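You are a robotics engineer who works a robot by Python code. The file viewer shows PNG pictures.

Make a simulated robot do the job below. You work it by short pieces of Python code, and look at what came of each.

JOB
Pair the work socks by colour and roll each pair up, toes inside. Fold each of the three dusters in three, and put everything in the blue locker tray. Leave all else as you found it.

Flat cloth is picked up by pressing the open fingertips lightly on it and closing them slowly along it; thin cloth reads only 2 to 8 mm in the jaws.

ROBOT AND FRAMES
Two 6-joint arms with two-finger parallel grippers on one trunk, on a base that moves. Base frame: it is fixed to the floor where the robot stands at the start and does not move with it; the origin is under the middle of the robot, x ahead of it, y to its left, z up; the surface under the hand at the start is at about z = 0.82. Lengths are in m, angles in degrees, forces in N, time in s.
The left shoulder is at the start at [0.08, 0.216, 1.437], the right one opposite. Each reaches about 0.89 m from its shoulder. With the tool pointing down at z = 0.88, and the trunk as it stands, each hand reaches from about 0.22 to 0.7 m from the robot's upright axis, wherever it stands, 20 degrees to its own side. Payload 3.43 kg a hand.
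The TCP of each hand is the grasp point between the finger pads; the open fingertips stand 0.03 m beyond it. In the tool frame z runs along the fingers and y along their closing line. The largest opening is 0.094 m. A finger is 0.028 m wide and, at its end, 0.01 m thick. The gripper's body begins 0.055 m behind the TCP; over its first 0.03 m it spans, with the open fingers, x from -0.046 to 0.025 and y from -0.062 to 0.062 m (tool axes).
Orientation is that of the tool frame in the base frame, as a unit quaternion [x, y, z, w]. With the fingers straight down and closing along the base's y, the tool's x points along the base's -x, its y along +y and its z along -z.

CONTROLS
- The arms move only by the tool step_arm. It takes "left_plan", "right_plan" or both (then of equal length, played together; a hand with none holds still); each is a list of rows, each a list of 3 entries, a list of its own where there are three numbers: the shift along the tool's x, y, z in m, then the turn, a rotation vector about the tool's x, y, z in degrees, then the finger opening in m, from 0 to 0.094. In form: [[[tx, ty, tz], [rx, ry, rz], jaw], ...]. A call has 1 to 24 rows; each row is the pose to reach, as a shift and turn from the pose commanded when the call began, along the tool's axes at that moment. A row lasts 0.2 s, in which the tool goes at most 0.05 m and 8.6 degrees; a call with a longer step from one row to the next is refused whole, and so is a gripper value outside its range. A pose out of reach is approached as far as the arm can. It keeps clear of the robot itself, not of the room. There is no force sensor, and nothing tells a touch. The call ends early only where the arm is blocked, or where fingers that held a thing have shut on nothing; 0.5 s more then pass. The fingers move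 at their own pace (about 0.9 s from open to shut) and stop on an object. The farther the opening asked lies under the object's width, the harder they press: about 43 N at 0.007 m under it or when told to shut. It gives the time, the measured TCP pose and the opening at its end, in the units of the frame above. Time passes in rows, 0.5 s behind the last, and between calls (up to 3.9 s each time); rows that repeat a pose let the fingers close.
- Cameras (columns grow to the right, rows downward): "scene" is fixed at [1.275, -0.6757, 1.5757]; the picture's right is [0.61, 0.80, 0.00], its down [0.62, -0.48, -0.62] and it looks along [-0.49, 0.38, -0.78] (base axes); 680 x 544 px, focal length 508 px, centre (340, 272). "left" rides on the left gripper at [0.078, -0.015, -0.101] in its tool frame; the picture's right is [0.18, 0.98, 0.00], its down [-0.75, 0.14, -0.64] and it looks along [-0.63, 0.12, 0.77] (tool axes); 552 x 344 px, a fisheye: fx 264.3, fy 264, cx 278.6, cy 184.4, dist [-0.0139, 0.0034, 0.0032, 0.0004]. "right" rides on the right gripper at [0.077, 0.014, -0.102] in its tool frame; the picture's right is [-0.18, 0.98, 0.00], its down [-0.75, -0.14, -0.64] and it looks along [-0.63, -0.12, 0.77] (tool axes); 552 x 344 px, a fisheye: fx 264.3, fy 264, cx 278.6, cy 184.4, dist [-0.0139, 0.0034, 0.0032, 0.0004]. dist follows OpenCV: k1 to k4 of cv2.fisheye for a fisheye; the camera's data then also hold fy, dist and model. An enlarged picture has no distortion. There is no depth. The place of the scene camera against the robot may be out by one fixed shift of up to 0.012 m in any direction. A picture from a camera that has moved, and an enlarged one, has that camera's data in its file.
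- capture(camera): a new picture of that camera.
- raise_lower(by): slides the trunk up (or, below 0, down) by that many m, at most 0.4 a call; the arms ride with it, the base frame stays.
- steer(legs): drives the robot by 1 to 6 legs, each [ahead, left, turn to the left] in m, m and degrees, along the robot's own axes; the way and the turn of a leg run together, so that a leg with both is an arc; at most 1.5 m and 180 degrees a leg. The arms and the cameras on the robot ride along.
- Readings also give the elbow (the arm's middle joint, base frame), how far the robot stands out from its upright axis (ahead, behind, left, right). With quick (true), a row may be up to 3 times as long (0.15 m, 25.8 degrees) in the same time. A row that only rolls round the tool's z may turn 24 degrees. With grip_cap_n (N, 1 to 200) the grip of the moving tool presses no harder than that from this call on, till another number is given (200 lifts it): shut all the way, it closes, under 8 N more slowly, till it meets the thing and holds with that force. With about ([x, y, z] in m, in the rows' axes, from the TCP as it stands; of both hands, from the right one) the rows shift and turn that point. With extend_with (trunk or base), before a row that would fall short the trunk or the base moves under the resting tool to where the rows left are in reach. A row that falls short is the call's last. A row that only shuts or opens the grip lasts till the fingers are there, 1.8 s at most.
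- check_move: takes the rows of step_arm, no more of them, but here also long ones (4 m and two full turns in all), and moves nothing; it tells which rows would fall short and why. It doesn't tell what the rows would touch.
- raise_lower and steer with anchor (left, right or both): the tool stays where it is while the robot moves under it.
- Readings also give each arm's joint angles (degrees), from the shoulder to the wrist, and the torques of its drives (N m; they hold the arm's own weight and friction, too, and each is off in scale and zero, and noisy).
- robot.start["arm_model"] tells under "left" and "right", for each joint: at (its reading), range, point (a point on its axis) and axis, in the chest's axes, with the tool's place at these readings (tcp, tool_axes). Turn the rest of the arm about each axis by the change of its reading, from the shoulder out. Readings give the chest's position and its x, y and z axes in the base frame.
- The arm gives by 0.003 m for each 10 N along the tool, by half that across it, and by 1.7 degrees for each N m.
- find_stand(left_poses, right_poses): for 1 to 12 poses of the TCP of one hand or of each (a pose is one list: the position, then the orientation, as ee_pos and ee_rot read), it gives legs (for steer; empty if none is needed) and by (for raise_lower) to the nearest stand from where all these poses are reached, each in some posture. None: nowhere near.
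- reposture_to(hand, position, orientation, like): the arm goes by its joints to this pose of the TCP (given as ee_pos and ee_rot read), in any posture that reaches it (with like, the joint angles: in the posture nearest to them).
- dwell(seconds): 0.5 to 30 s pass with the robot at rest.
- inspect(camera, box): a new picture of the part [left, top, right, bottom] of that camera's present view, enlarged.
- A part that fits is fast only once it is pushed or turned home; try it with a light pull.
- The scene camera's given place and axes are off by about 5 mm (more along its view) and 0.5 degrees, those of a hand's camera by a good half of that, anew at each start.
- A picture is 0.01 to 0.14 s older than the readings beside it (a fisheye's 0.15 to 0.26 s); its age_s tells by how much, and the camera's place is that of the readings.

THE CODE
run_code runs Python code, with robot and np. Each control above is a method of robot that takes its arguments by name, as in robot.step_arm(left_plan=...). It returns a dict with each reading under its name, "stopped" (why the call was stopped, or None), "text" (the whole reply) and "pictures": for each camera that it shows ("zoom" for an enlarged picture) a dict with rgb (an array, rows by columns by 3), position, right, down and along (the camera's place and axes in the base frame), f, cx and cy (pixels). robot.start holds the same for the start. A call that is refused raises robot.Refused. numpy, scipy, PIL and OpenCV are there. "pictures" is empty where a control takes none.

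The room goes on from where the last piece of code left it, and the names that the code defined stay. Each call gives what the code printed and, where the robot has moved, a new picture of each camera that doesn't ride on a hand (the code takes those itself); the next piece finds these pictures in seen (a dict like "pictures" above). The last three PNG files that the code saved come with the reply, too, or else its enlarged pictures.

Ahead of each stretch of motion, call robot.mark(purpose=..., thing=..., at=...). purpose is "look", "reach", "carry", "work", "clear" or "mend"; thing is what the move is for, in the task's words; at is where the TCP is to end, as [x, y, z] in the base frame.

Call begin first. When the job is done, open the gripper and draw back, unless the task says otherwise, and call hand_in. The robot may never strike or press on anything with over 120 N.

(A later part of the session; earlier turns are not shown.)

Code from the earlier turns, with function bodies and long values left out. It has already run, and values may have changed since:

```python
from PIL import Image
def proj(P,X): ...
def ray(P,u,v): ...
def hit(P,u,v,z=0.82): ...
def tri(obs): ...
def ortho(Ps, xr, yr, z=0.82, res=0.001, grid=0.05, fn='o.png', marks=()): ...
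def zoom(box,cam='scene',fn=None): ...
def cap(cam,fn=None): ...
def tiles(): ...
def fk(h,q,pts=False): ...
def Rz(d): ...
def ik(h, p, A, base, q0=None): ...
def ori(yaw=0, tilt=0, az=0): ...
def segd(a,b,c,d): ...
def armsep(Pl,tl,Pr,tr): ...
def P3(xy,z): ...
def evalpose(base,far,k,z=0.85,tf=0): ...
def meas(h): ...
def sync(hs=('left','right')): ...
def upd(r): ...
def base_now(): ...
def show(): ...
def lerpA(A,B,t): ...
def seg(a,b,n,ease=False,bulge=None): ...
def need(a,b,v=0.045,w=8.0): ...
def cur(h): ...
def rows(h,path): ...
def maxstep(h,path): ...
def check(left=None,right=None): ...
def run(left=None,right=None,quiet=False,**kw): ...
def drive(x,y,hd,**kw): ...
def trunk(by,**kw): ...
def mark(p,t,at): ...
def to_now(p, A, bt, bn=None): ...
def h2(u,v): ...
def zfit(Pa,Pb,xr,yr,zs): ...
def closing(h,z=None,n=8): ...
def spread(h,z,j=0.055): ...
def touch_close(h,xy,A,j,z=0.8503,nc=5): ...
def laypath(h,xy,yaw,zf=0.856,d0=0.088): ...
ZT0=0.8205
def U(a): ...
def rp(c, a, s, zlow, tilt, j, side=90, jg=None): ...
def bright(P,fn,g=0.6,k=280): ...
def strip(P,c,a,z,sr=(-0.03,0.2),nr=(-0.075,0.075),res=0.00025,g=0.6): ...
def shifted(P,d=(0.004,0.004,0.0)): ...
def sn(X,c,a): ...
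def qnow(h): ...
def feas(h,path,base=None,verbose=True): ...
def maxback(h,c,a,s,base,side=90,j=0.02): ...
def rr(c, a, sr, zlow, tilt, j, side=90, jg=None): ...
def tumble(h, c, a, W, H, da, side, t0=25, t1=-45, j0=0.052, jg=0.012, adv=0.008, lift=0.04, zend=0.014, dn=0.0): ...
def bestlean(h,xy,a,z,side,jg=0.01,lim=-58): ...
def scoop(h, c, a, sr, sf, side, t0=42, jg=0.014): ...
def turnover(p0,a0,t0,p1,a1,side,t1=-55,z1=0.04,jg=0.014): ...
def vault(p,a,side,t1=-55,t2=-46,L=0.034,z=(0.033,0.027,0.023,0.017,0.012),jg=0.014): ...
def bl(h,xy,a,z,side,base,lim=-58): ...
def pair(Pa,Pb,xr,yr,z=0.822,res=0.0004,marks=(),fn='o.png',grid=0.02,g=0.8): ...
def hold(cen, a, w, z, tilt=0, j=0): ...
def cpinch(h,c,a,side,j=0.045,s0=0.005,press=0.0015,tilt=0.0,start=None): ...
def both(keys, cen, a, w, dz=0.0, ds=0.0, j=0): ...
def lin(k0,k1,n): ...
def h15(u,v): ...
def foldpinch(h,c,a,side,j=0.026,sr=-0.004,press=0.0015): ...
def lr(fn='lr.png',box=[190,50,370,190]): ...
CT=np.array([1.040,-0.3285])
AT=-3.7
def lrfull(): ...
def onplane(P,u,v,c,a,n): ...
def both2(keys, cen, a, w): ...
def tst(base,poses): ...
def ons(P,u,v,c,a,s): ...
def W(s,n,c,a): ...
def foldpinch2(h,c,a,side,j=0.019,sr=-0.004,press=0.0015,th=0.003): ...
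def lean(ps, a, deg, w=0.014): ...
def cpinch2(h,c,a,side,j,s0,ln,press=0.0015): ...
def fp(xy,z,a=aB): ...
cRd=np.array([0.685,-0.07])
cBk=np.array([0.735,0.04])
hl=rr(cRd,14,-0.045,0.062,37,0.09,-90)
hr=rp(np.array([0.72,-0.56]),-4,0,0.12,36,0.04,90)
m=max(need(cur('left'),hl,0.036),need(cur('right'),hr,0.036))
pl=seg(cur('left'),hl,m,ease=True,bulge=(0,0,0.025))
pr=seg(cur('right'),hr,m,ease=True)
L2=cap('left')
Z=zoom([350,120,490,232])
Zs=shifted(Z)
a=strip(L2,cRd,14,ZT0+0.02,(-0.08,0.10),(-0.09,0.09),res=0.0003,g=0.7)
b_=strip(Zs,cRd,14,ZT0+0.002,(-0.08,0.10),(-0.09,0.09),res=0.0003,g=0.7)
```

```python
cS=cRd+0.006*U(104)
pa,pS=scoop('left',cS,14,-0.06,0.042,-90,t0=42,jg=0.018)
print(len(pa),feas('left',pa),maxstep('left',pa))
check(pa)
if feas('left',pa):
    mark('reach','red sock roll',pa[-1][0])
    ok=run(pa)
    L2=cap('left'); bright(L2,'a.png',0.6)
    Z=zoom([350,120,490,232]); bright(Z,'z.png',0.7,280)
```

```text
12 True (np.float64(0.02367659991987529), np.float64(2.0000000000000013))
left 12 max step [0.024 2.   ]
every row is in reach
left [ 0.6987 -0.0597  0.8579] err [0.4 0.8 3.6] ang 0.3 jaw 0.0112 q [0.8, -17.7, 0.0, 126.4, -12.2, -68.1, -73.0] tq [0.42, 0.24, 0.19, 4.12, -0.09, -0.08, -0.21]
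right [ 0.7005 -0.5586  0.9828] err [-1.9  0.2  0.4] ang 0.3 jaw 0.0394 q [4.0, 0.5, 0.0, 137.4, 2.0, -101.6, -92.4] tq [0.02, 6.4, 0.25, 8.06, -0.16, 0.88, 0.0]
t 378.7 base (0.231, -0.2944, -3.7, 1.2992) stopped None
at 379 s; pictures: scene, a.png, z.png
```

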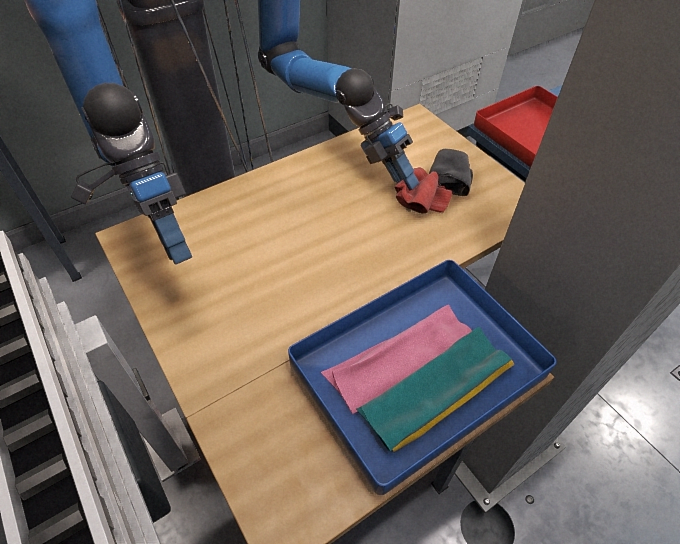

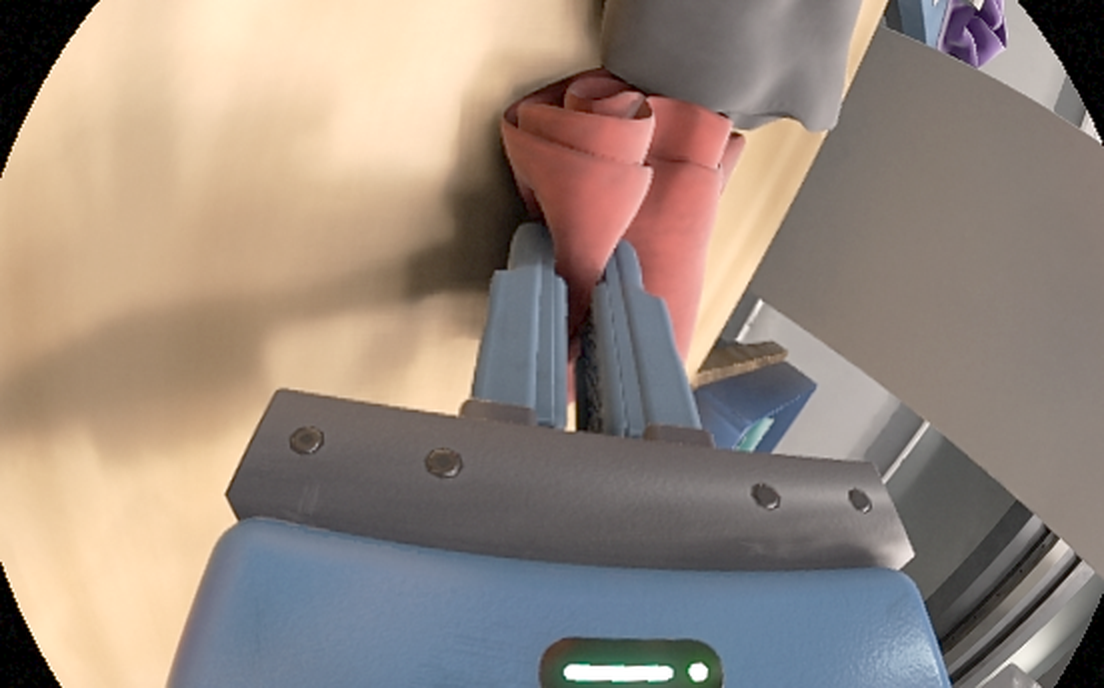

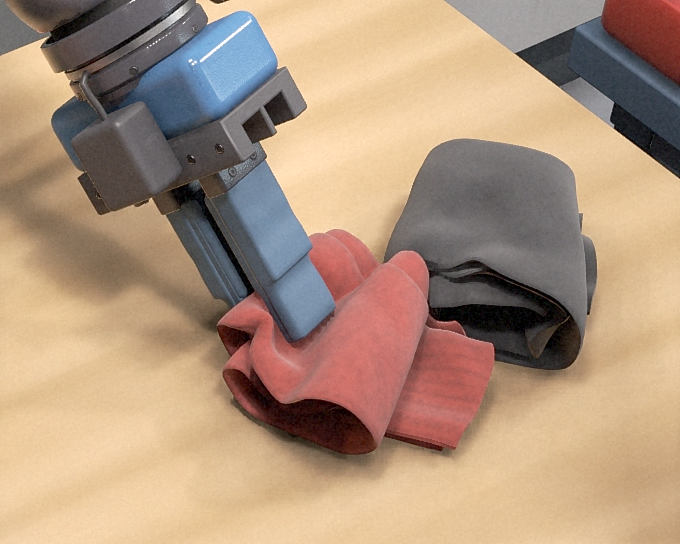

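```python
from scipy.interpolate import PchipInterpolator
def tp(tip,yaw,tilt,az,j):
    A=ori(yaw,tilt,az); return (np.asarray(tip)-0.03*A[:,2],A,j)
p0,A0,_=cur('left'); tip0=p0+0.03*A0[:,2]
hov=P3(W(-0.058,-0.066,CT,AT),ZT0+0.125)
N=23
ts=[0,3,6,12,18,N]
tips=[tip0,tip0+[-0.004,-0.012,0.055],tip0+[0.012,-0.05,0.112],P3([0.83,-0.225],ZT0+0.15),P3([0.945,-0.35],ZT0+0.145),hov]
ft=PchipInterpolator(ts,np.array(tips))
yaw=np.interp(np.arange(N+1),[0,1,2,3,N-1,N],[-76,-75,-71,-64,84,AT+90])
til=np.interp(np.arange(N+1),[0,3,12,N],[42,31,28,33]); az=np.interp(np.arange(N+1),[0,12,N],[14,-8,AT])
pa=[tp(ft(i),yaw[i],til[i],az[i],0) for i in range(1,N+1)]
print(feas('left',pa),maxstep('left',pa))
check(pa)
q=qnow('left')
for p in pa[::3]:
    q,e,P=ik('left',p[0],p[1],base_now(),q); print(q.round(),(p[0]+p[1]@np.array([0.078,-0.015,-0.101])).round(3))
```

```text
True (np.float64(0.032460883139381475), np.float64(8.220957783408755))
left 23 max step [0.032 8.221]
every row is in reach
[  3. -15. 129.  -8. -76. -75.] [ 0.605 -0.002  0.941]
[  2.  -5. 135.  -4. -99. -57.] [ 0.601 -0.027  0.996]
[  -4.    4.  134.   -5. -109.  -28.] [ 0.611 -0.094  1.029]
[ -11.   15.  124.   -5. -110.    2.] [ 0.659 -0.181  1.044]
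[ -16.   24.  109.   -6. -106.   31.] [ 0.724 -0.273  1.054]
[-21.  35.  89.  -9. -96.  59.] [ 0.803 -0.369  1.059]
[-24.  43.  74. -11. -87.  86.] [ 0.864 -0.431  1.066]
[-26.  47.  63. -13. -80. 112.] [ 0.91  -0.461  1.068]
at 379 s; pictures: scene
```

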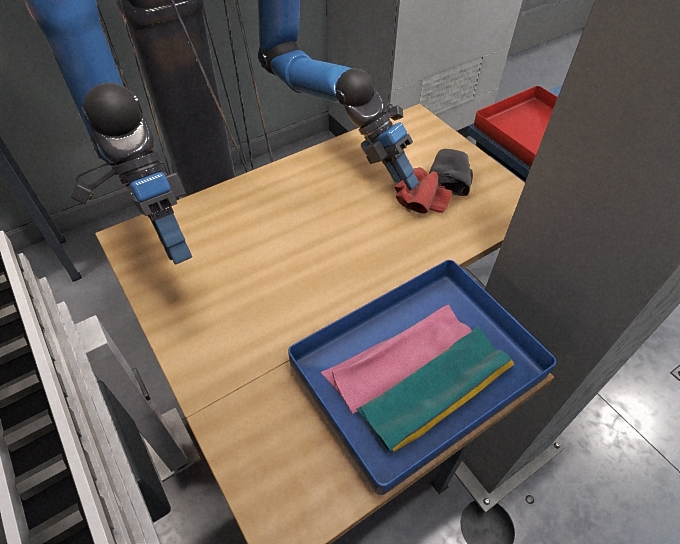

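```python
mark('carry','red sock roll',pa[-1][0])
ok=run(pa)
L2=cap('left'); bright(L2,'a.png',0.6)
Z=zoom([290,260,450,400]); bright(Z,'z.png',0.7,280)
R2=cap('right'); bright(R2,'b.png',0.6)
```

```text
left [ 0.9608 -0.389   0.9705] err [-0.8  0.6 -0.2] ang 0.3 jaw 0.0099 q [-26.3, 46.4, 0.0, 62.3, -14.0, -78.6, 114.8] tq [0.9, 21.67, 0.56, 7.13, -0.36, 0.83, -0.02]
right [ 0.7009 -0.5586  0.9826] err [-1.5  0.2  0.2] ang 0.4 jaw 0.0394 q [4.0, 0.5, 0.0, 137.4, 2.0, -101.6, -92.4] tq [0.19, 6.03, 0.09, 8.0, -0.15, 0.92, 0.01]
t 383.8 base (0.231, -0.2944, -3.7, 1.2991) stopped None
at 385 s; pictures: scene, a.png, z.png, b.png
```

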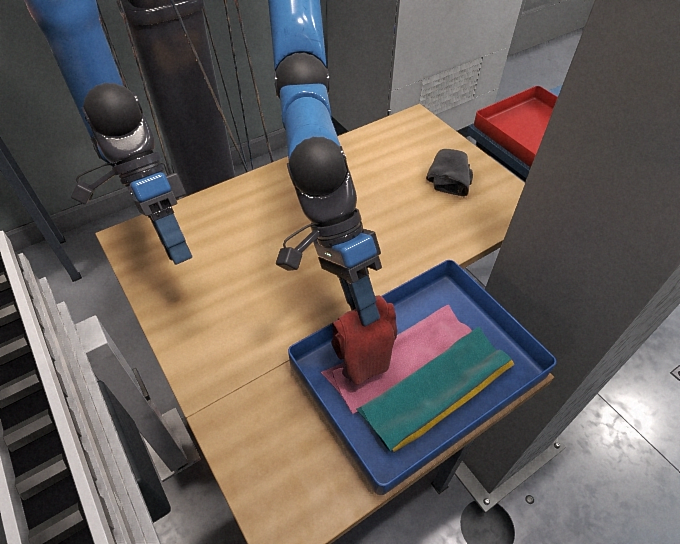

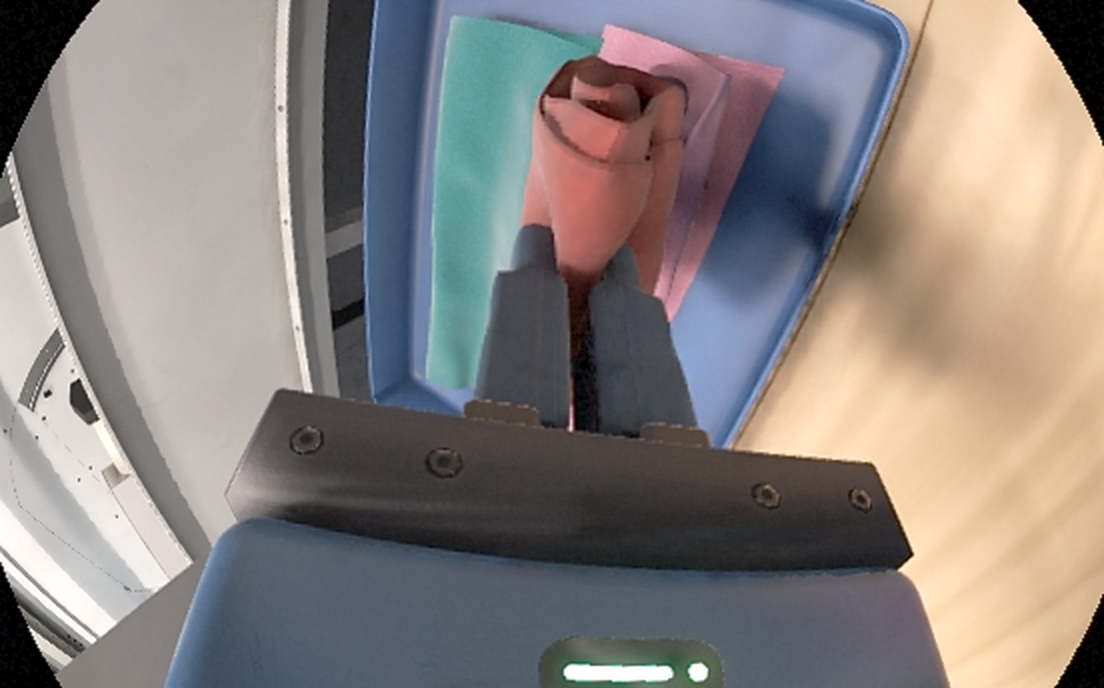

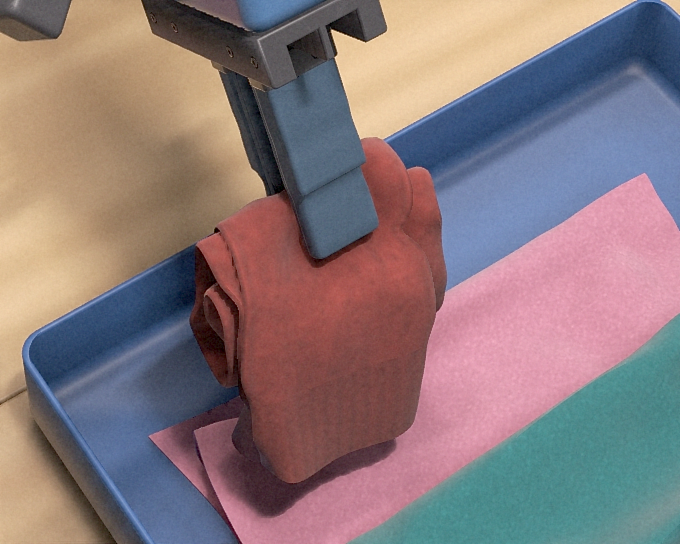

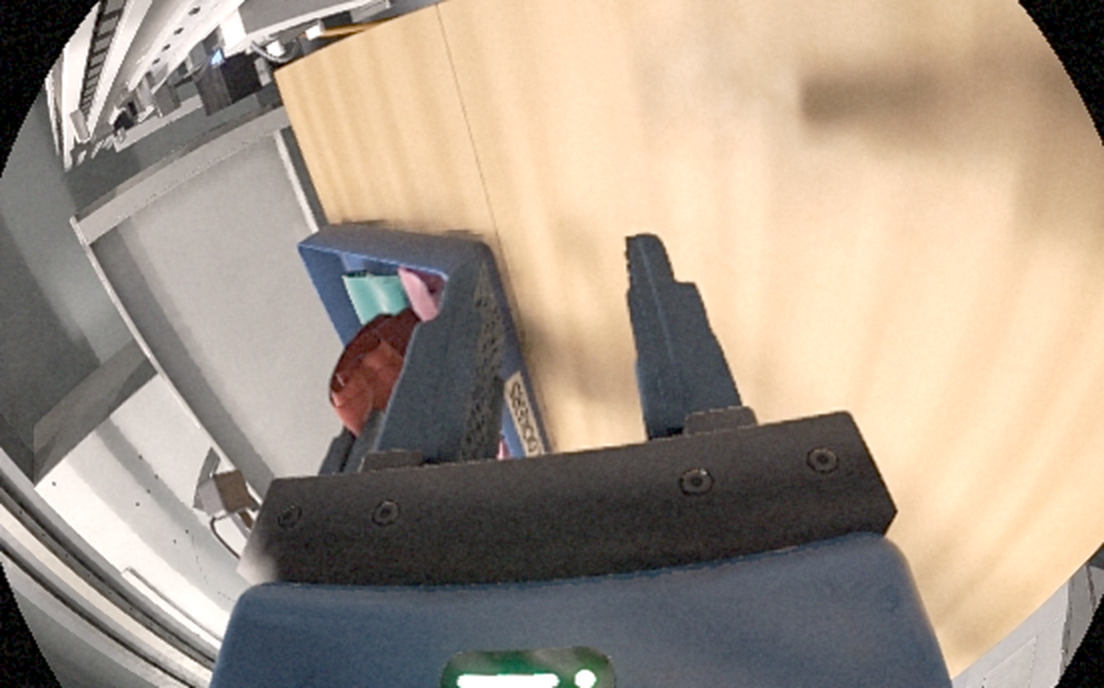

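```python
Zb=zoom([150,135,240,225],'right'); bright(Zb,'b.png',0.5,300)
Za=zoom([250,10,370,150],'left'); bright(Za,'a.png',0.5,300)
Zs=shifted(Z)
for uv in [(290,482),(350,448),(410,428),(235,440),(228,385),(195,320),(215,228),(440,300)]:
    print(uv,[ons(Zs,*uv,CT,AT,s) for s in (-0.06,-0.04)])
print(sn(meas('left')[0]+0.03*meas('left')[1][:,2],CT,AT))
```

```text
(290, 482) [array([-0.06  , -0.0772, -0.0792]), array([-0.04  , -0.0928, -0.0272])]
(350, 448) [array([-0.06  , -0.043 , -0.0828]), array([-0.04  , -0.0607, -0.0305])]
(410, 428) [array([-0.06  , -0.0063, -0.1021]), array([-0.04  , -0.0263, -0.0486])]
(235, 440) [array([-0.06  , -0.1081, -0.0043]), array([-0.04  , -0.1217,  0.043 ])]
(228, 385) [array([-0.06  , -0.1117,  0.0474]), array([-0.04  , -0.1252,  0.0916])]
(195, 320) [array([-0.06  , -0.1267,  0.1127]), array([-0.04  , -0.1392,  0.1527])]
(215, 228) [array([-0.06  , -0.1175,  0.1677]), array([-0.04  , -0.1306,  0.2043])]
(440, 300) [array([-0.06  , -0.0004,  0.0109]), array([-0.04  , -0.0207,  0.0573])]
[-0.0588 -0.0656  0.1249]
at 385 s; pictures: b.png, a.png
```

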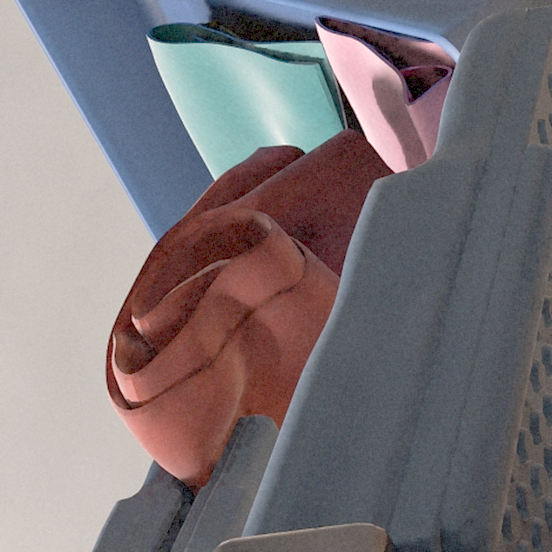

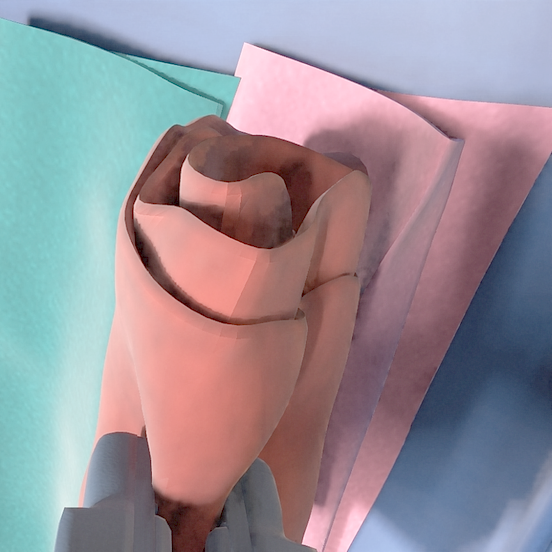

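```python
for nm,obs in (('outer',[(Zb,302,150),(Zs,292,483)]),('outer2',[(Zb,262,148),(Zs,275,474)]),('inner',[(Zb,350,130),(Zs,235,443)]),('nose',[(Zb,265,213),(Zs,230,386)]),('top',[(Zb,128,410),(Zs,217,229)])):
    X,e=tri(obs); print(nm,sn(X,CT,AT),np.round(e,4))
```

```text
outer [-0.0139 -0.1106  0.0416] [0.0024 0.0024]
outer2 [-0.0152 -0.1189  0.0545] [0.0013 0.0013]
inner [-0.0411 -0.1205  0.0384] [0.0006 0.0006]
nose [-0.0464 -0.1189  0.0774] [0.0016 0.0016]
top [-0.0709 -0.1094  0.1468] [0.0004 0.0004]
at 385 s; pictures: none, as the robot has not moved
```

```python
cRp=W(0,-0.066,CT,AT)
ks=[(-0.074,0.112,31),(-0.086,0.098,30),(-0.074,0.083,30),(-0.058,0.068,31),(-0.05,0.055,32),(-0.055,0.04,34),(-0.065,0.026,35),(-0.072,0.015,35)]
pa=[rp(cRp,AT,s,z,t,0,90,0.01) for s,z,t in ks]
print(feas('left',pa),maxstep('left',pa))
if feas('left',pa):
    mark('carry','red sock roll',pa[-1][0])
    ok=run(pa)
    Za=zoom([220,10,400,170],'left'); bright(Za,'a.png',0.5,300)
    Z=zoom([290,290,440,410]); bright(Z,'z.png',0.7,280)
    Zb=zoom([150,115,260,225],'right'); bright(Zb,'b.png',0.5,300)
```

```text
True (np.float64(0.021632700947068376), np.float64(2.0000000000000075))
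left [ 0.9466 -0.389   0.8739] err [-0.1 -0.4  5.2] ang 0.9 jaw 0.0102 q [-27.3, 40.2, 0.0, 55.3, -17.0, -63.7, 120.5] tq [0.02, 13.97, 0.02, 3.3, 0.09, -0.44, 0.0]
right [ 0.7001 -0.5584  0.983 ] err [-2.3  0.4  0.6] ang 0.4 jaw 0.0394 q [4.0, 0.5, 0.0, 137.4, 2.0, -101.6, -92.4] tq [0.2, 6.12, 0.17, 7.81, -0.19, 0.97, 0.01]
t 386.9 base (0.231, -0.2944, -3.7, 1.2993) stopped None
at 387 s; pictures: scene, a.png, z.png, b.png
```

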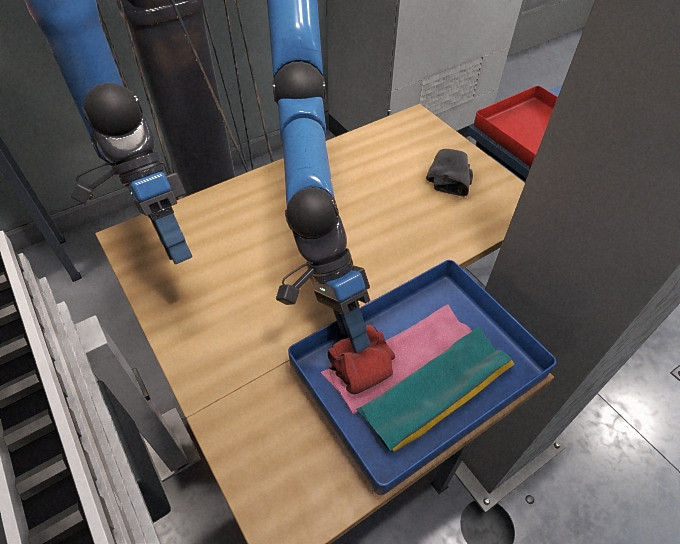

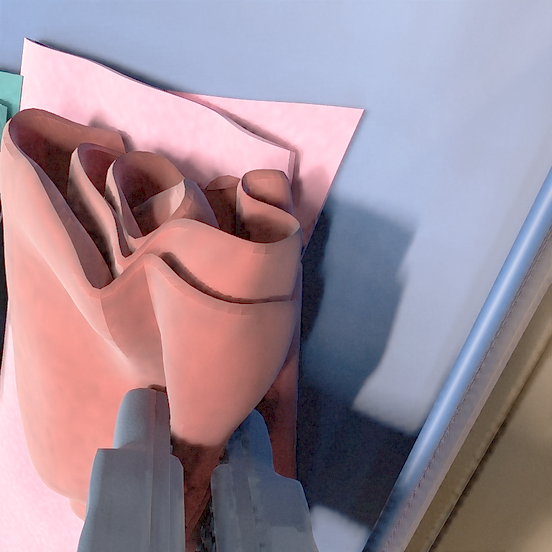

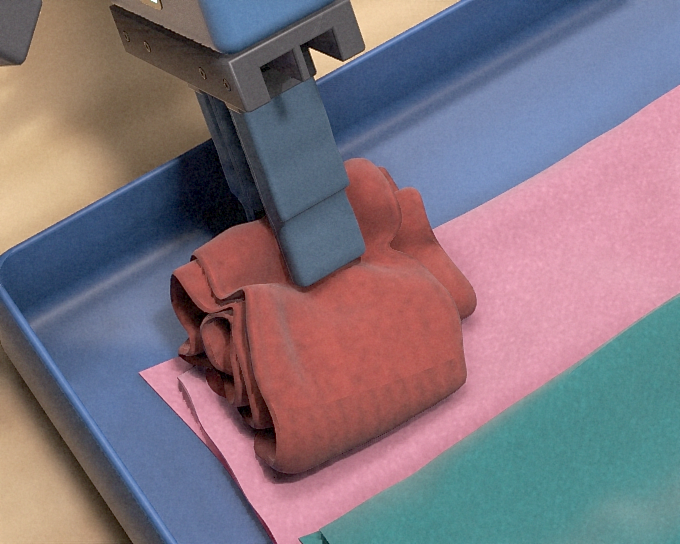

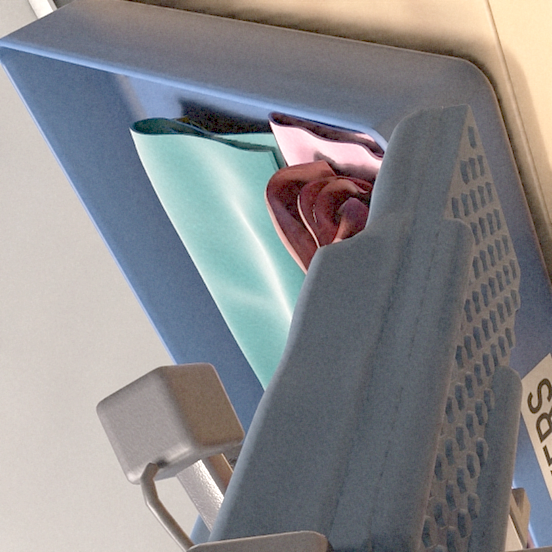

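```python
def rq(c,a,sl,zl,t,j,side):
    # sl: s of the lower finger's inner tip corner
    return rr(c,a,sl,zl,t,j,side)
sl0=-0.072-0.005*np.cos(np.radians(35))
pa=[rp(cRp,AT,-0.078,0.023,35,0,90,0.01),rq(cRp,AT,sl0-0.007,0.023,35,0.04,90),rq(cRp,AT,sl0-0.012,0.03,34,0.046,90),rq(cRp,AT,sl0-0.023,0.045,33,0.05,90),rq(cRp,AT,sl0-0.036,0.066,31,0.055,90),rq(cRp,AT,sl0-0.05,0.095,29,0.06,90)]
print(feas('left',pa),maxstep('left',pa))
if feas('left',pa):
    mark('clear','red sock roll',pa[-1][0])
    ok=run(pa)
    Za=zoom([190,10,390,190],'left'); bright(Za,'a.png',0.5,300)
    Z=zoom([290,290,440,410]); bright(Z,'z.png',0.7,280)
    Zb=zoom([150,115,260,225],'right'); bright(Zb,'b.png',0.5,300)
```

```text
True (np.float64(0.03138463455207877), np.float64(1.999999999999998))
left [ 0.9205 -0.3868  0.9612] err [-1.1  0.2  0.1] ang 0.3 jaw 0.0595 q [-27.6, 41.7, 0.0, 70.7, -13.0, -86.4, 114.9] tq [0.43, 20.98, 0.35, 6.81, -0.42, 0.55, -0.23]
right [ 0.7006 -0.5585  0.9828] err [-1.8  0.3  0.4] ang 0.4 jaw 0.0394 q [4.0, 0.5, 0.0, 137.4, 2.0, -101.6, -92.4] tq [-0.02, 6.3, 0.09, 8.26, -0.19, 0.84, -0.01]
t 388.8 base (0.231, -0.2944, -3.7, 1.2991) stopped None
at 389 s; pictures: scene, a.png, z.png, b.png
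```

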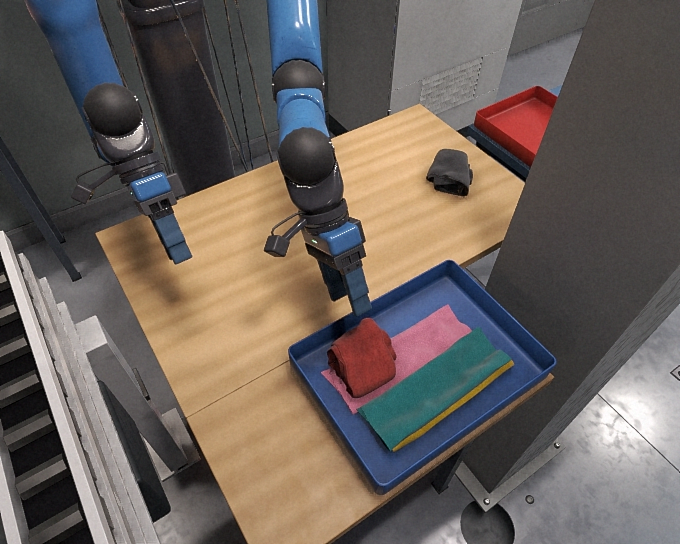

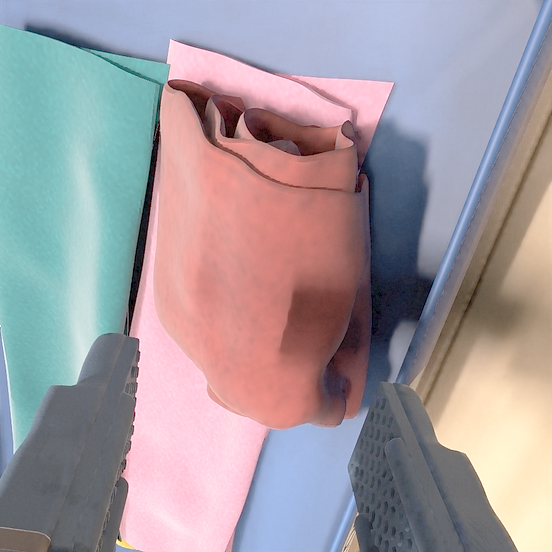

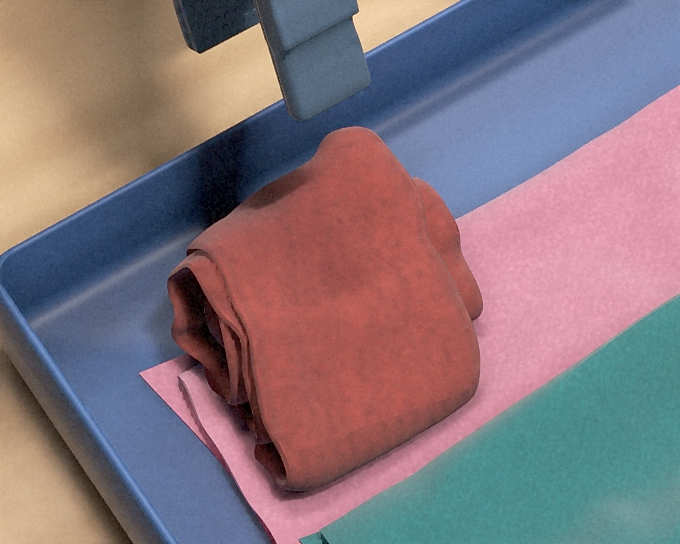

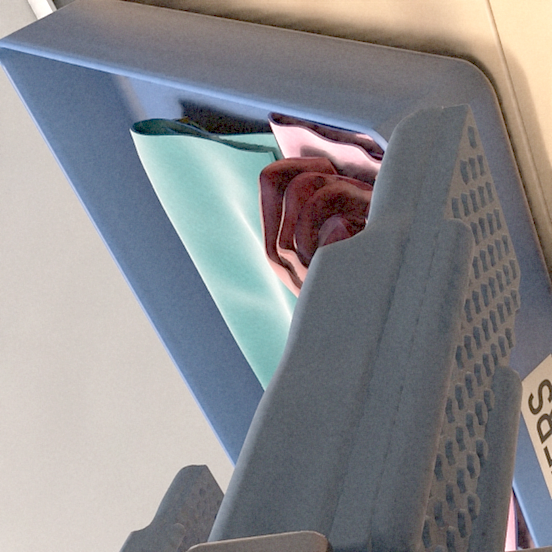

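```python
Zs=shifted(Z)
for nm,obs in (('far-right end',[(Za,170,80),(Zs,287,488)]),('outer sock near top',[(Za,360,192),(Zs,188,249)]),('inner near top',[(Za,355,146),(Zs,170,272)]),('left top',[(Za,290,430),(Zs,350,127)]),('left far',[(Za,207,390),(Zs,482,315)])):
    X,e=tri(obs); print(nm,sn(X,CT,AT),np.round(e,4))
ZB=zoom([405,130,505,210]); bright(ZB,'a.png',0.6,290)
ZBs=shifted(ZB)
Image.fromarray(np.hstack([strip(ZBs,cBk,18,ZT0+z,(-0.07,0.11),(-0.09,0.09),res=0.0003,g=0.6) for z in (0.002,0.03)])).save('b.png')
```

```text
far-right end [-0.0064 -0.126   0.0205] [0.001 0.001]
outer sock near top [-0.0927 -0.1115  0.0417] [0.0026 0.0026]
inner near top [-0.0878 -0.1226  0.0435] [0.0028 0.0028]
left top [-0.0961 -0.0359  0.0552] [0.0006 0.0006]
left far [-0.0319 -0.0137  0.0021] [0.0078 0.0078]
at 389 s; pictures: a.png, b.png
```

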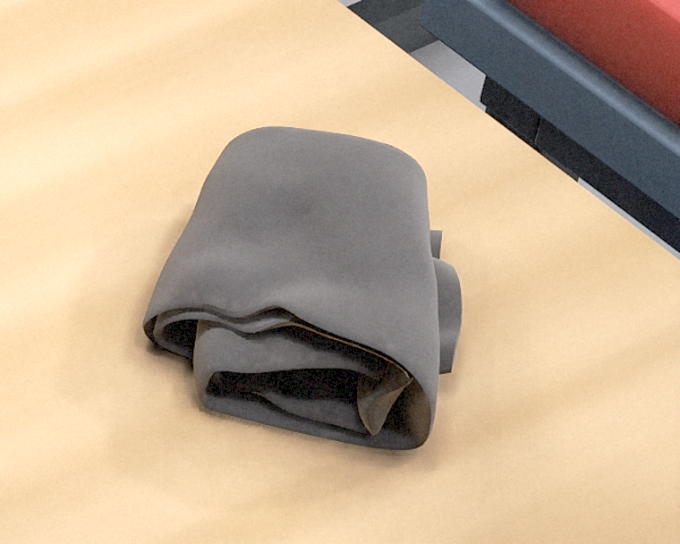

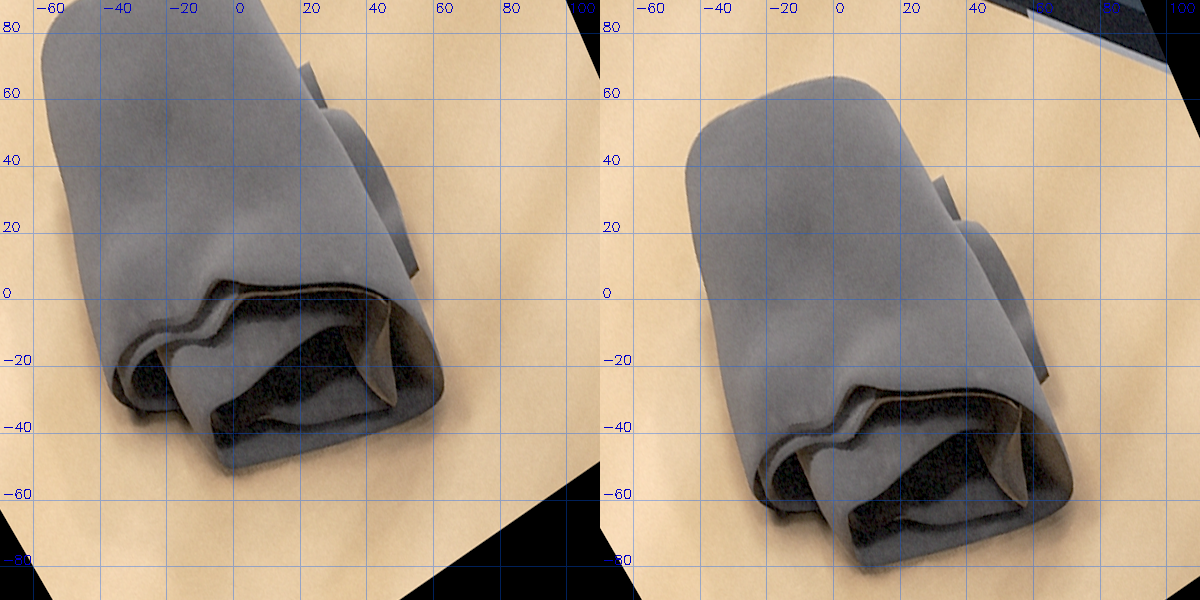

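```python
aK=38; cK=cBk+0.002*U(18)+0.004*U(108)
hl=rr(cK,aK,-0.045,0.062,35,0.092,90)
m=need(cur('left'),hl,0.037,7)
pl=seg(cur('left'),hl,m,ease=True,bulge=(-0.02,0,0.02))
print(m,feas('left',pl),maxstep('left',pl)); check(pl)
pa,_=scoop('left',cK,aK,-0.055,0.042,90,t0=39,jg=0.012); print(feas('left',pl+pa[-8:]))
if feas('left',pl):
    mark('reach','black sock roll',hl[0])
    ok=run(pl)
    L2=cap('left'); bright(L2,'a.png',0.5)
    Z=zoom([380,100,520,212]); bright(Z,'z.png',0.7,280)
    Image.fromarray(strip(L2,cK,aK,ZT0+0.02,(-0.08,0.10),(-0.09,0.09),res=0.0003,g=0.55)).save('b.png')
```

```text
13 True (np.float64(0.04462625819068919), np.float64(4.044285836942147))
left 13 max step [0.045 4.044]
every row is in reach
True
left [0.716 0.03  0.94 ] err [-0.3  0.7  0.8] ang 0.3 jaw 0.0902 q [11.3, -1.3, 0.0, 130.5, -16.8, -97.8, 113.0] tq [-0.2, 6.94, 0.29, 5.85, -0.48, 0.69, -0.17]
right [ 0.7008 -0.5585  0.9827] err [-1.6  0.3  0.3] ang 0.4 jaw 0.0394 q [4.0, 0.5, 0.0, 137.4, 2.0, -101.6, -92.4] tq [0.12, 6.21, 0.17, 8.25, -0.17, 0.92, 0.02]
t 392.0 base (0.231, -0.2944, -3.7, 1.2992) stopped None
at 392 s; pictures: scene, a.png, z.png, b.png
```

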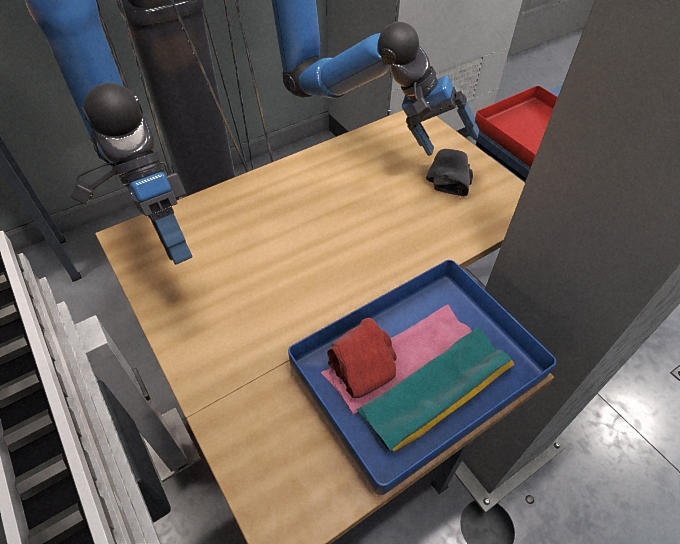

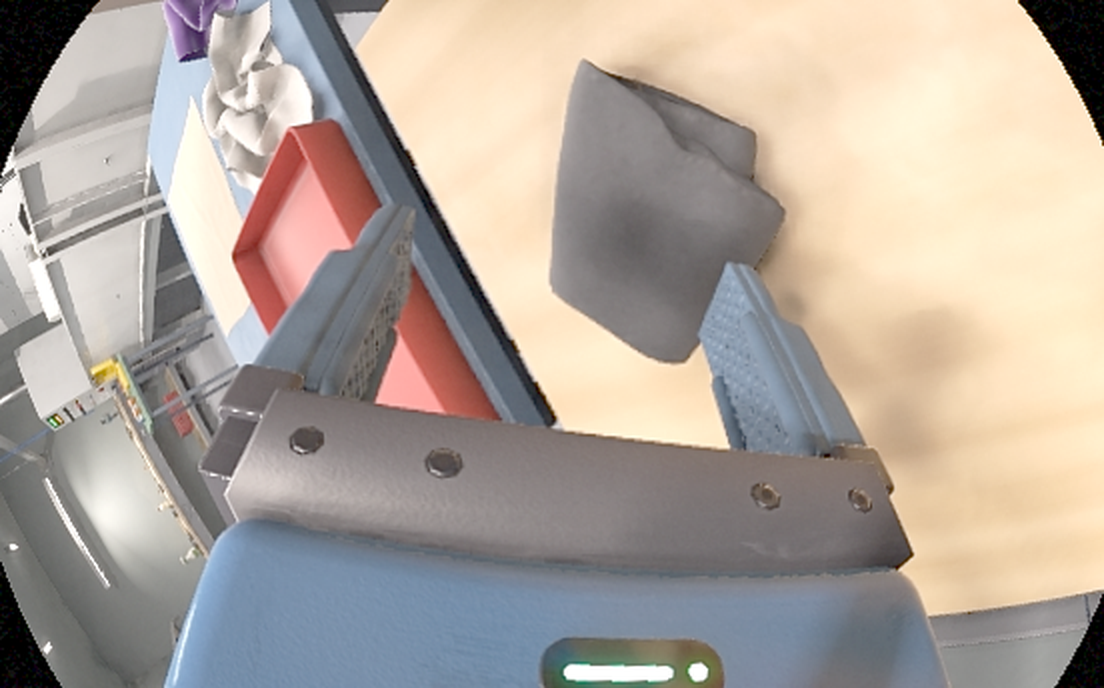

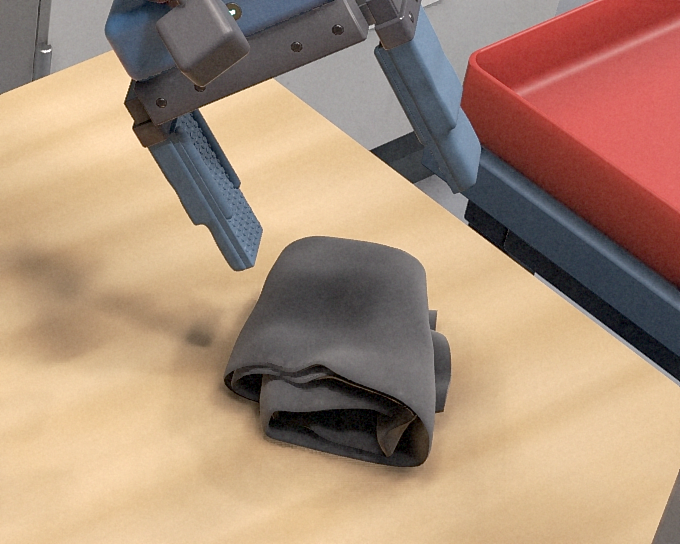

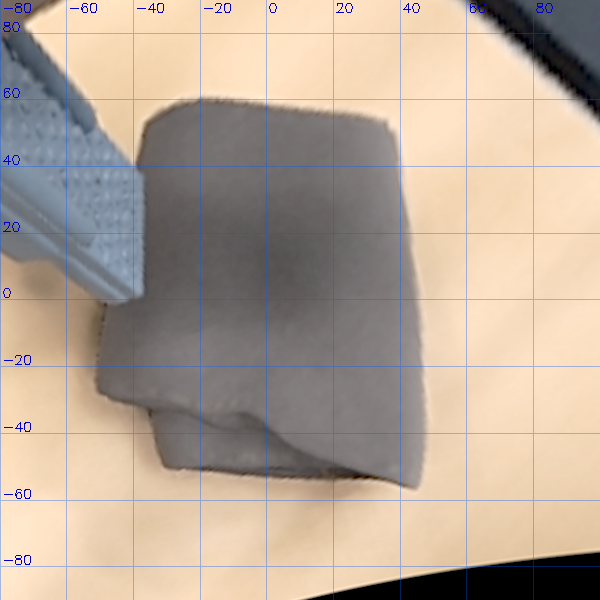

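```python
Za=zoom([60,0,200,130],'left'); bright(Za,'a.png',0.8,270)
for k in ('Lh','L1','L'):
    P=globals()[k]; print(k,P['position'].round(2),P['rgb'].shape)
print(hit(L2,*h2(255,100),0.78).round(2),hit(L2,*h2(200,20),0.78).round(2))
```

```text
Lh [ 0.77 -0.4   1.07] (344, 552, 3)
L1 [ 0.77 -0.4   1.  ] (344, 552, 3)
L [0.45 0.02 1.11] (344, 552, 3)
[1.08 0.37 0.78] [1.28 0.41 0.78]
at 392 s; pictures: a.png
```

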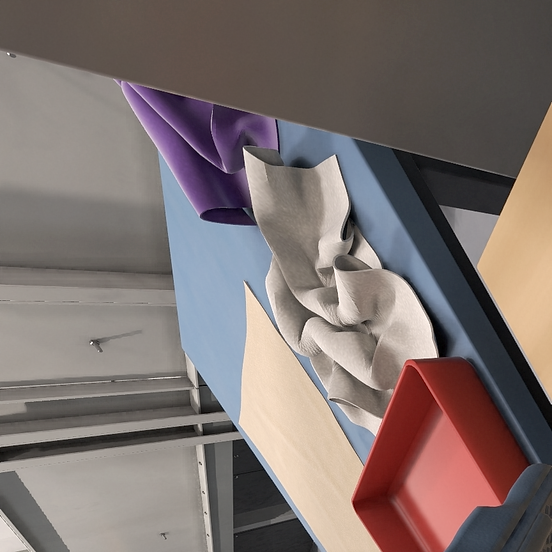

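```python
pa,pS=scoop('left',cK+0.003*U(aK+90),aK,-0.058,0.026,90,t0=37,jg=0.012)
print(len(pa),feas('left',pa),maxstep('left',pa))
if feas('left',pa):
    mark('reach','black sock roll',pa[-1][0])
    ok=run(pa)
    L2=cap('left'); bright(L2,'a.png',0.5)
    Z=zoom([380,100,520,212]); bright(Z,'z.png',0.6,280)
```

```text
12 True (np.float64(0.023636846013368705), np.float64(1.9999999999999984))
left [0.7356 0.0494 0.8588] err [-0.7  0.7  5.9] ang 0.7 jaw 0.0136 q [13.6, -4.7, 0.0, 116.9, -17.0, -78.4, 116.3] tq [-0.12, 2.09, -0.32, 2.59, 0.19, -0.03, -0.13]
right [ 0.6998 -0.5589  0.9828] err [-2.6 -0.1  0.4] ang 0.5 jaw 0.0394 q [4.0, 0.5, 0.0, 137.4, 2.0, -101.6, -92.4] tq [-0.13, 6.09, 0.12, 8.0, -0.19, 0.83, -0.02]
t 394.8 base (0.231, -0.2944, -3.7, 1.2992) stopped None
at 395 s; pictures: scene, a.png, z.png
```

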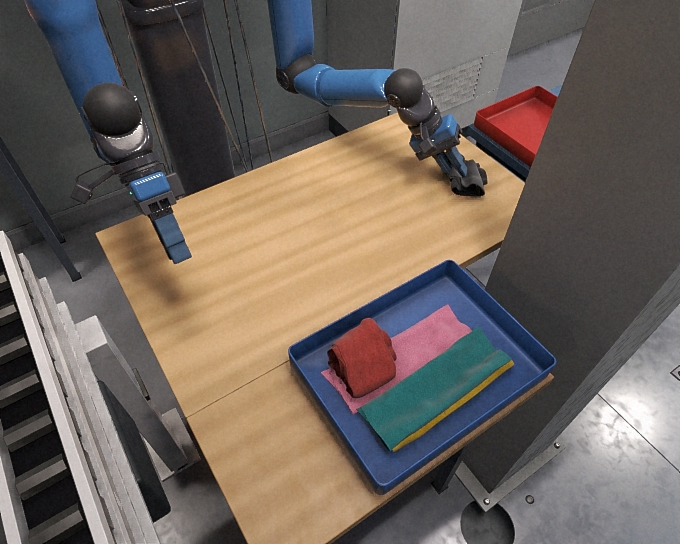

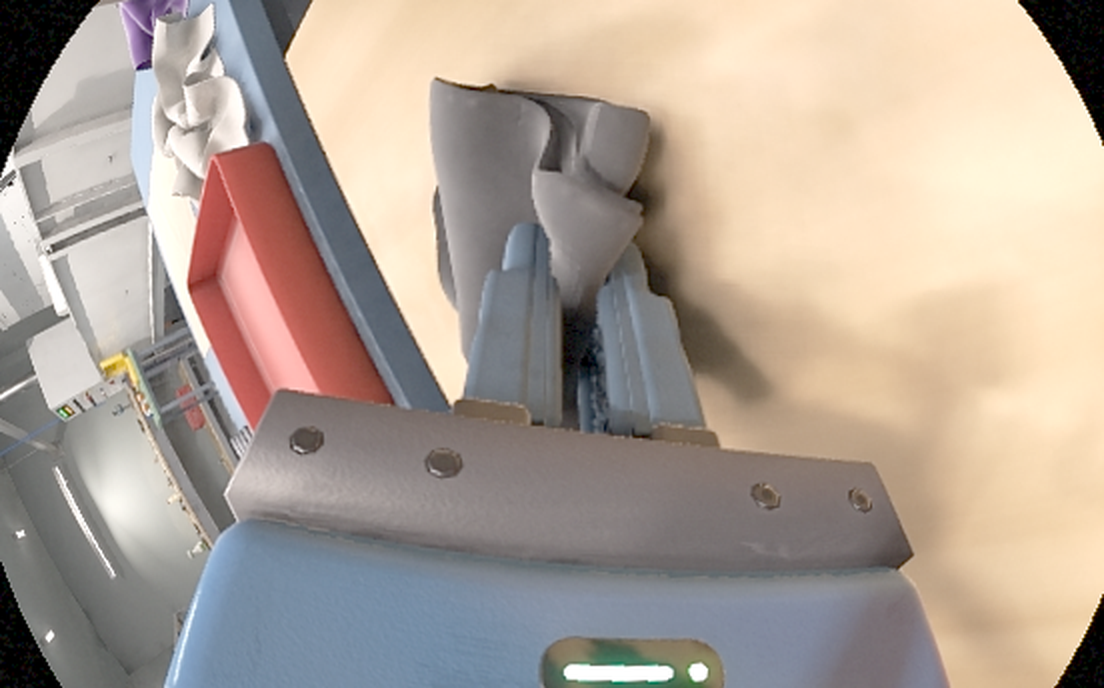

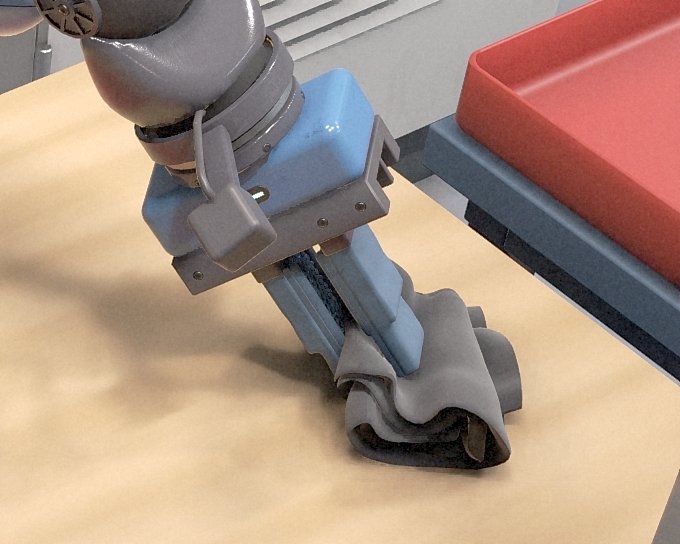

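```python
p0,A0,_=cur('left'); tip0=p0+0.03*A0[:,2]
hov=P3(W(-0.04,0.066,CT,AT),ZT0+0.115)
N=14
ts=[0,3,6,11,N]
tips=[tip0,tip0+[0.0,-0.008,0.06],tip0+[0.035,-0.07,0.118],P3([0.935,-0.215],ZT0+0.138),hov]
ft=PchipInterpolator(ts,np.array(tips))
aa=np.interp(np.arange(N+1),[0,2,N],[aK,aK-2,AT]); til=np.interp(np.arange(N+1),[0,3,N],[37,29,30])
pa=[tp(ft(i),aa[i]+90,til[i],aa[i],0) for i in range(1,N+1)]
print(feas('left',pa),maxstep('left',pa))
if feas('left',pa) and maxstep('left',pa)[0]<0.05:
    mark('carry','black sock roll',pa[-1][0])
    ok=run(pa)
    Za=zoom([230,10,390,170],'left'); bright(Za,'a.png',0.45,310)
    Z=zoom([350,225,510,365]); bright(Z,'z.png',0.55,290)
    Zb=zoom([150,150,260,260],'right'); bright(Zb,'b.png',0.45,310)
```

```text
True (np.float64(0.059080454732121326), np.float64(4.249023962733253))
at 395 s; pictures: none, as the robot has not moved
```

```python
N=16; ts=[0,3,6,13,N]
ft=PchipInterpolator(ts,np.array(tips))
aa=np.interp(np.arange(N+1),[0,2,N],[aK,aK-2,AT]); til=np.interp(np.arange(N+1),[0,3,N],[37,29,30])
pa=[tp(ft(i),aa[i]+90,til[i],aa[i],0) for i in range(1,N+1)]
print(feas('left',pa),maxstep('left',pa))
if feas('left',pa) and maxstep('left',pa)[0]<0.05:
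    mark('carry','black sock roll',pa[-1][0])
    ok=run(pa)
    Za=zoom([230,10,390,170],'left'); bright(Za,'a.png',0.45,310)
    Z=zoom([350,225,510,365]); bright(Z,'z.png',0.55,290)
    Zb=zoom([150,150,260,260],'right'); bright(Zb,'b.png',0.45,310)
```

```text
True (np.float64(0.03954944999910234), np.float64(3.89242019142699))
left [ 0.9881 -0.259   0.9624] err [-1.3  0.1  0.9] ang 0.2 jaw 0.0127 q [-13.4, 43.0, 0.0, 68.3, -6.5, -82.0, 102.5] tq [0.21, 19.49, -0.62, 6.34, -0.2, 0.64, -0.44]
right [ 0.7005 -0.5582  0.9829] err [-1.9  0.6  0.5] ang 0.4 jaw 0.0394 q [4.0, 0.5, 0.0, 137.4, 2.0, -101.6, -92.4] tq [0.07, 6.12, 0.14, 8.03, -0.15, 0.91, -0.03]
t 398.9 base (0.231, -0.2944, -3.7, 1.2992) stopped None
at 399 s; pictures: scene, a.png, z.png, b.png
```

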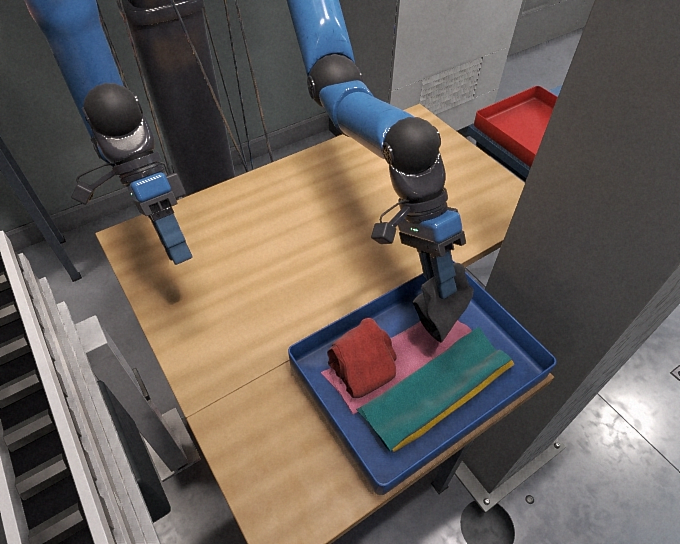

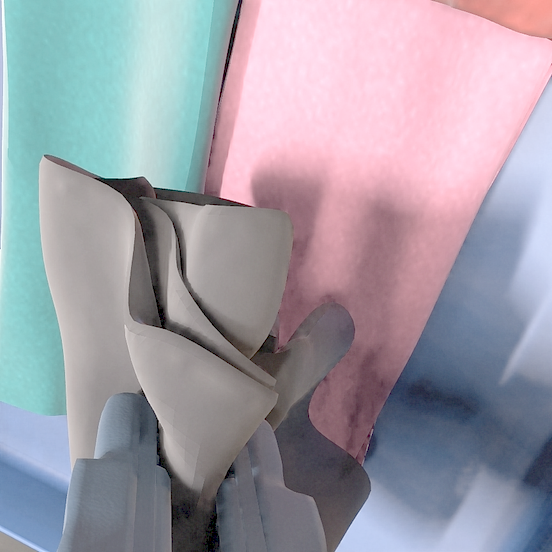

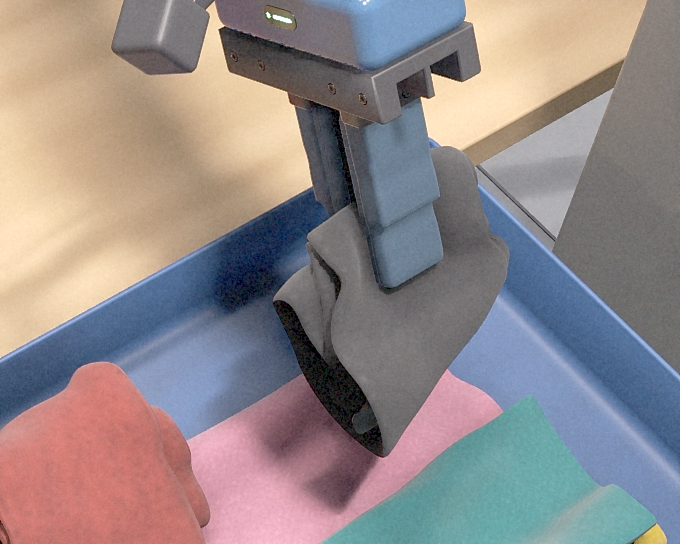

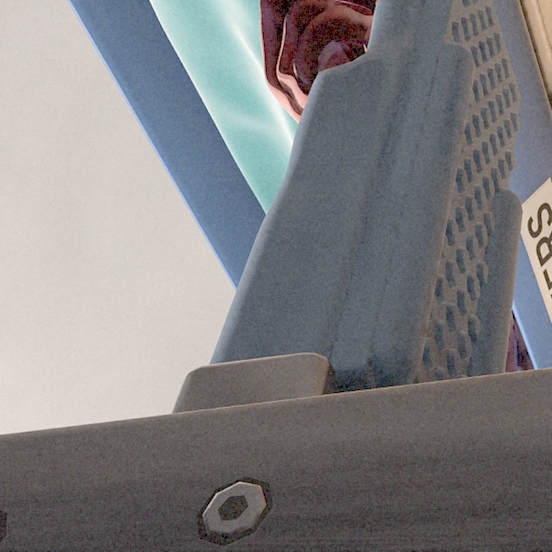

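```python
Zs=shifted(Z)
for nm,obs in (('nose',[(Za,45,156),(Zs,383,456)]),('inner rear',[(Za,290,212),(Zs,275,298)]),('top',[(Za,277,393),(Zs,308,238)])):
    X,e=tri(obs); print(nm,sn(X,CT,AT),np.round(e,4))
for uv in [(330,303),(352,335),(370,480)]: print('cuff',[onplane(Za,*uv,CT,AT,n) for n in (0.035,0.05,0.07,0.09)])
print(sn(meas('left')[0]+0.03*meas('left')[1][:,2],CT,AT))
```

```text
nose [0.0179 0.0179 0.0869] [0.0001 0.0001]
inner rear [-0.0511  0.0115  0.1153] [0.0031 0.0031]
top [-0.0614  0.0363  0.1245] [0.0025 0.0025]
cuff [array([-0.0491,  0.035 ,  0.0568]), array([-0.0348,  0.05  , -0.0001]), array([-0.0158,  0.07  , -0.0761]), array([ 0.0032,  0.09  , -0.1521])]
cuff [array([-0.0608,  0.035 ,  0.0751]), array([-0.0502,  0.05  ,  0.0238]), array([-0.0361,  0.07  , -0.0445]), array([-0.022 ,  0.09  , -0.1128])]
cuff [array([-0.084 ,  0.035 ,  0.1385]), array([-0.0807,  0.05  ,  0.1074]), array([-0.0764,  0.07  ,  0.0658]), array([-0.072 ,  0.09  ,  0.0242])]
[-0.0413  0.0659  0.1159]
at 399 s; pictures: none, as the robot has not moved
```

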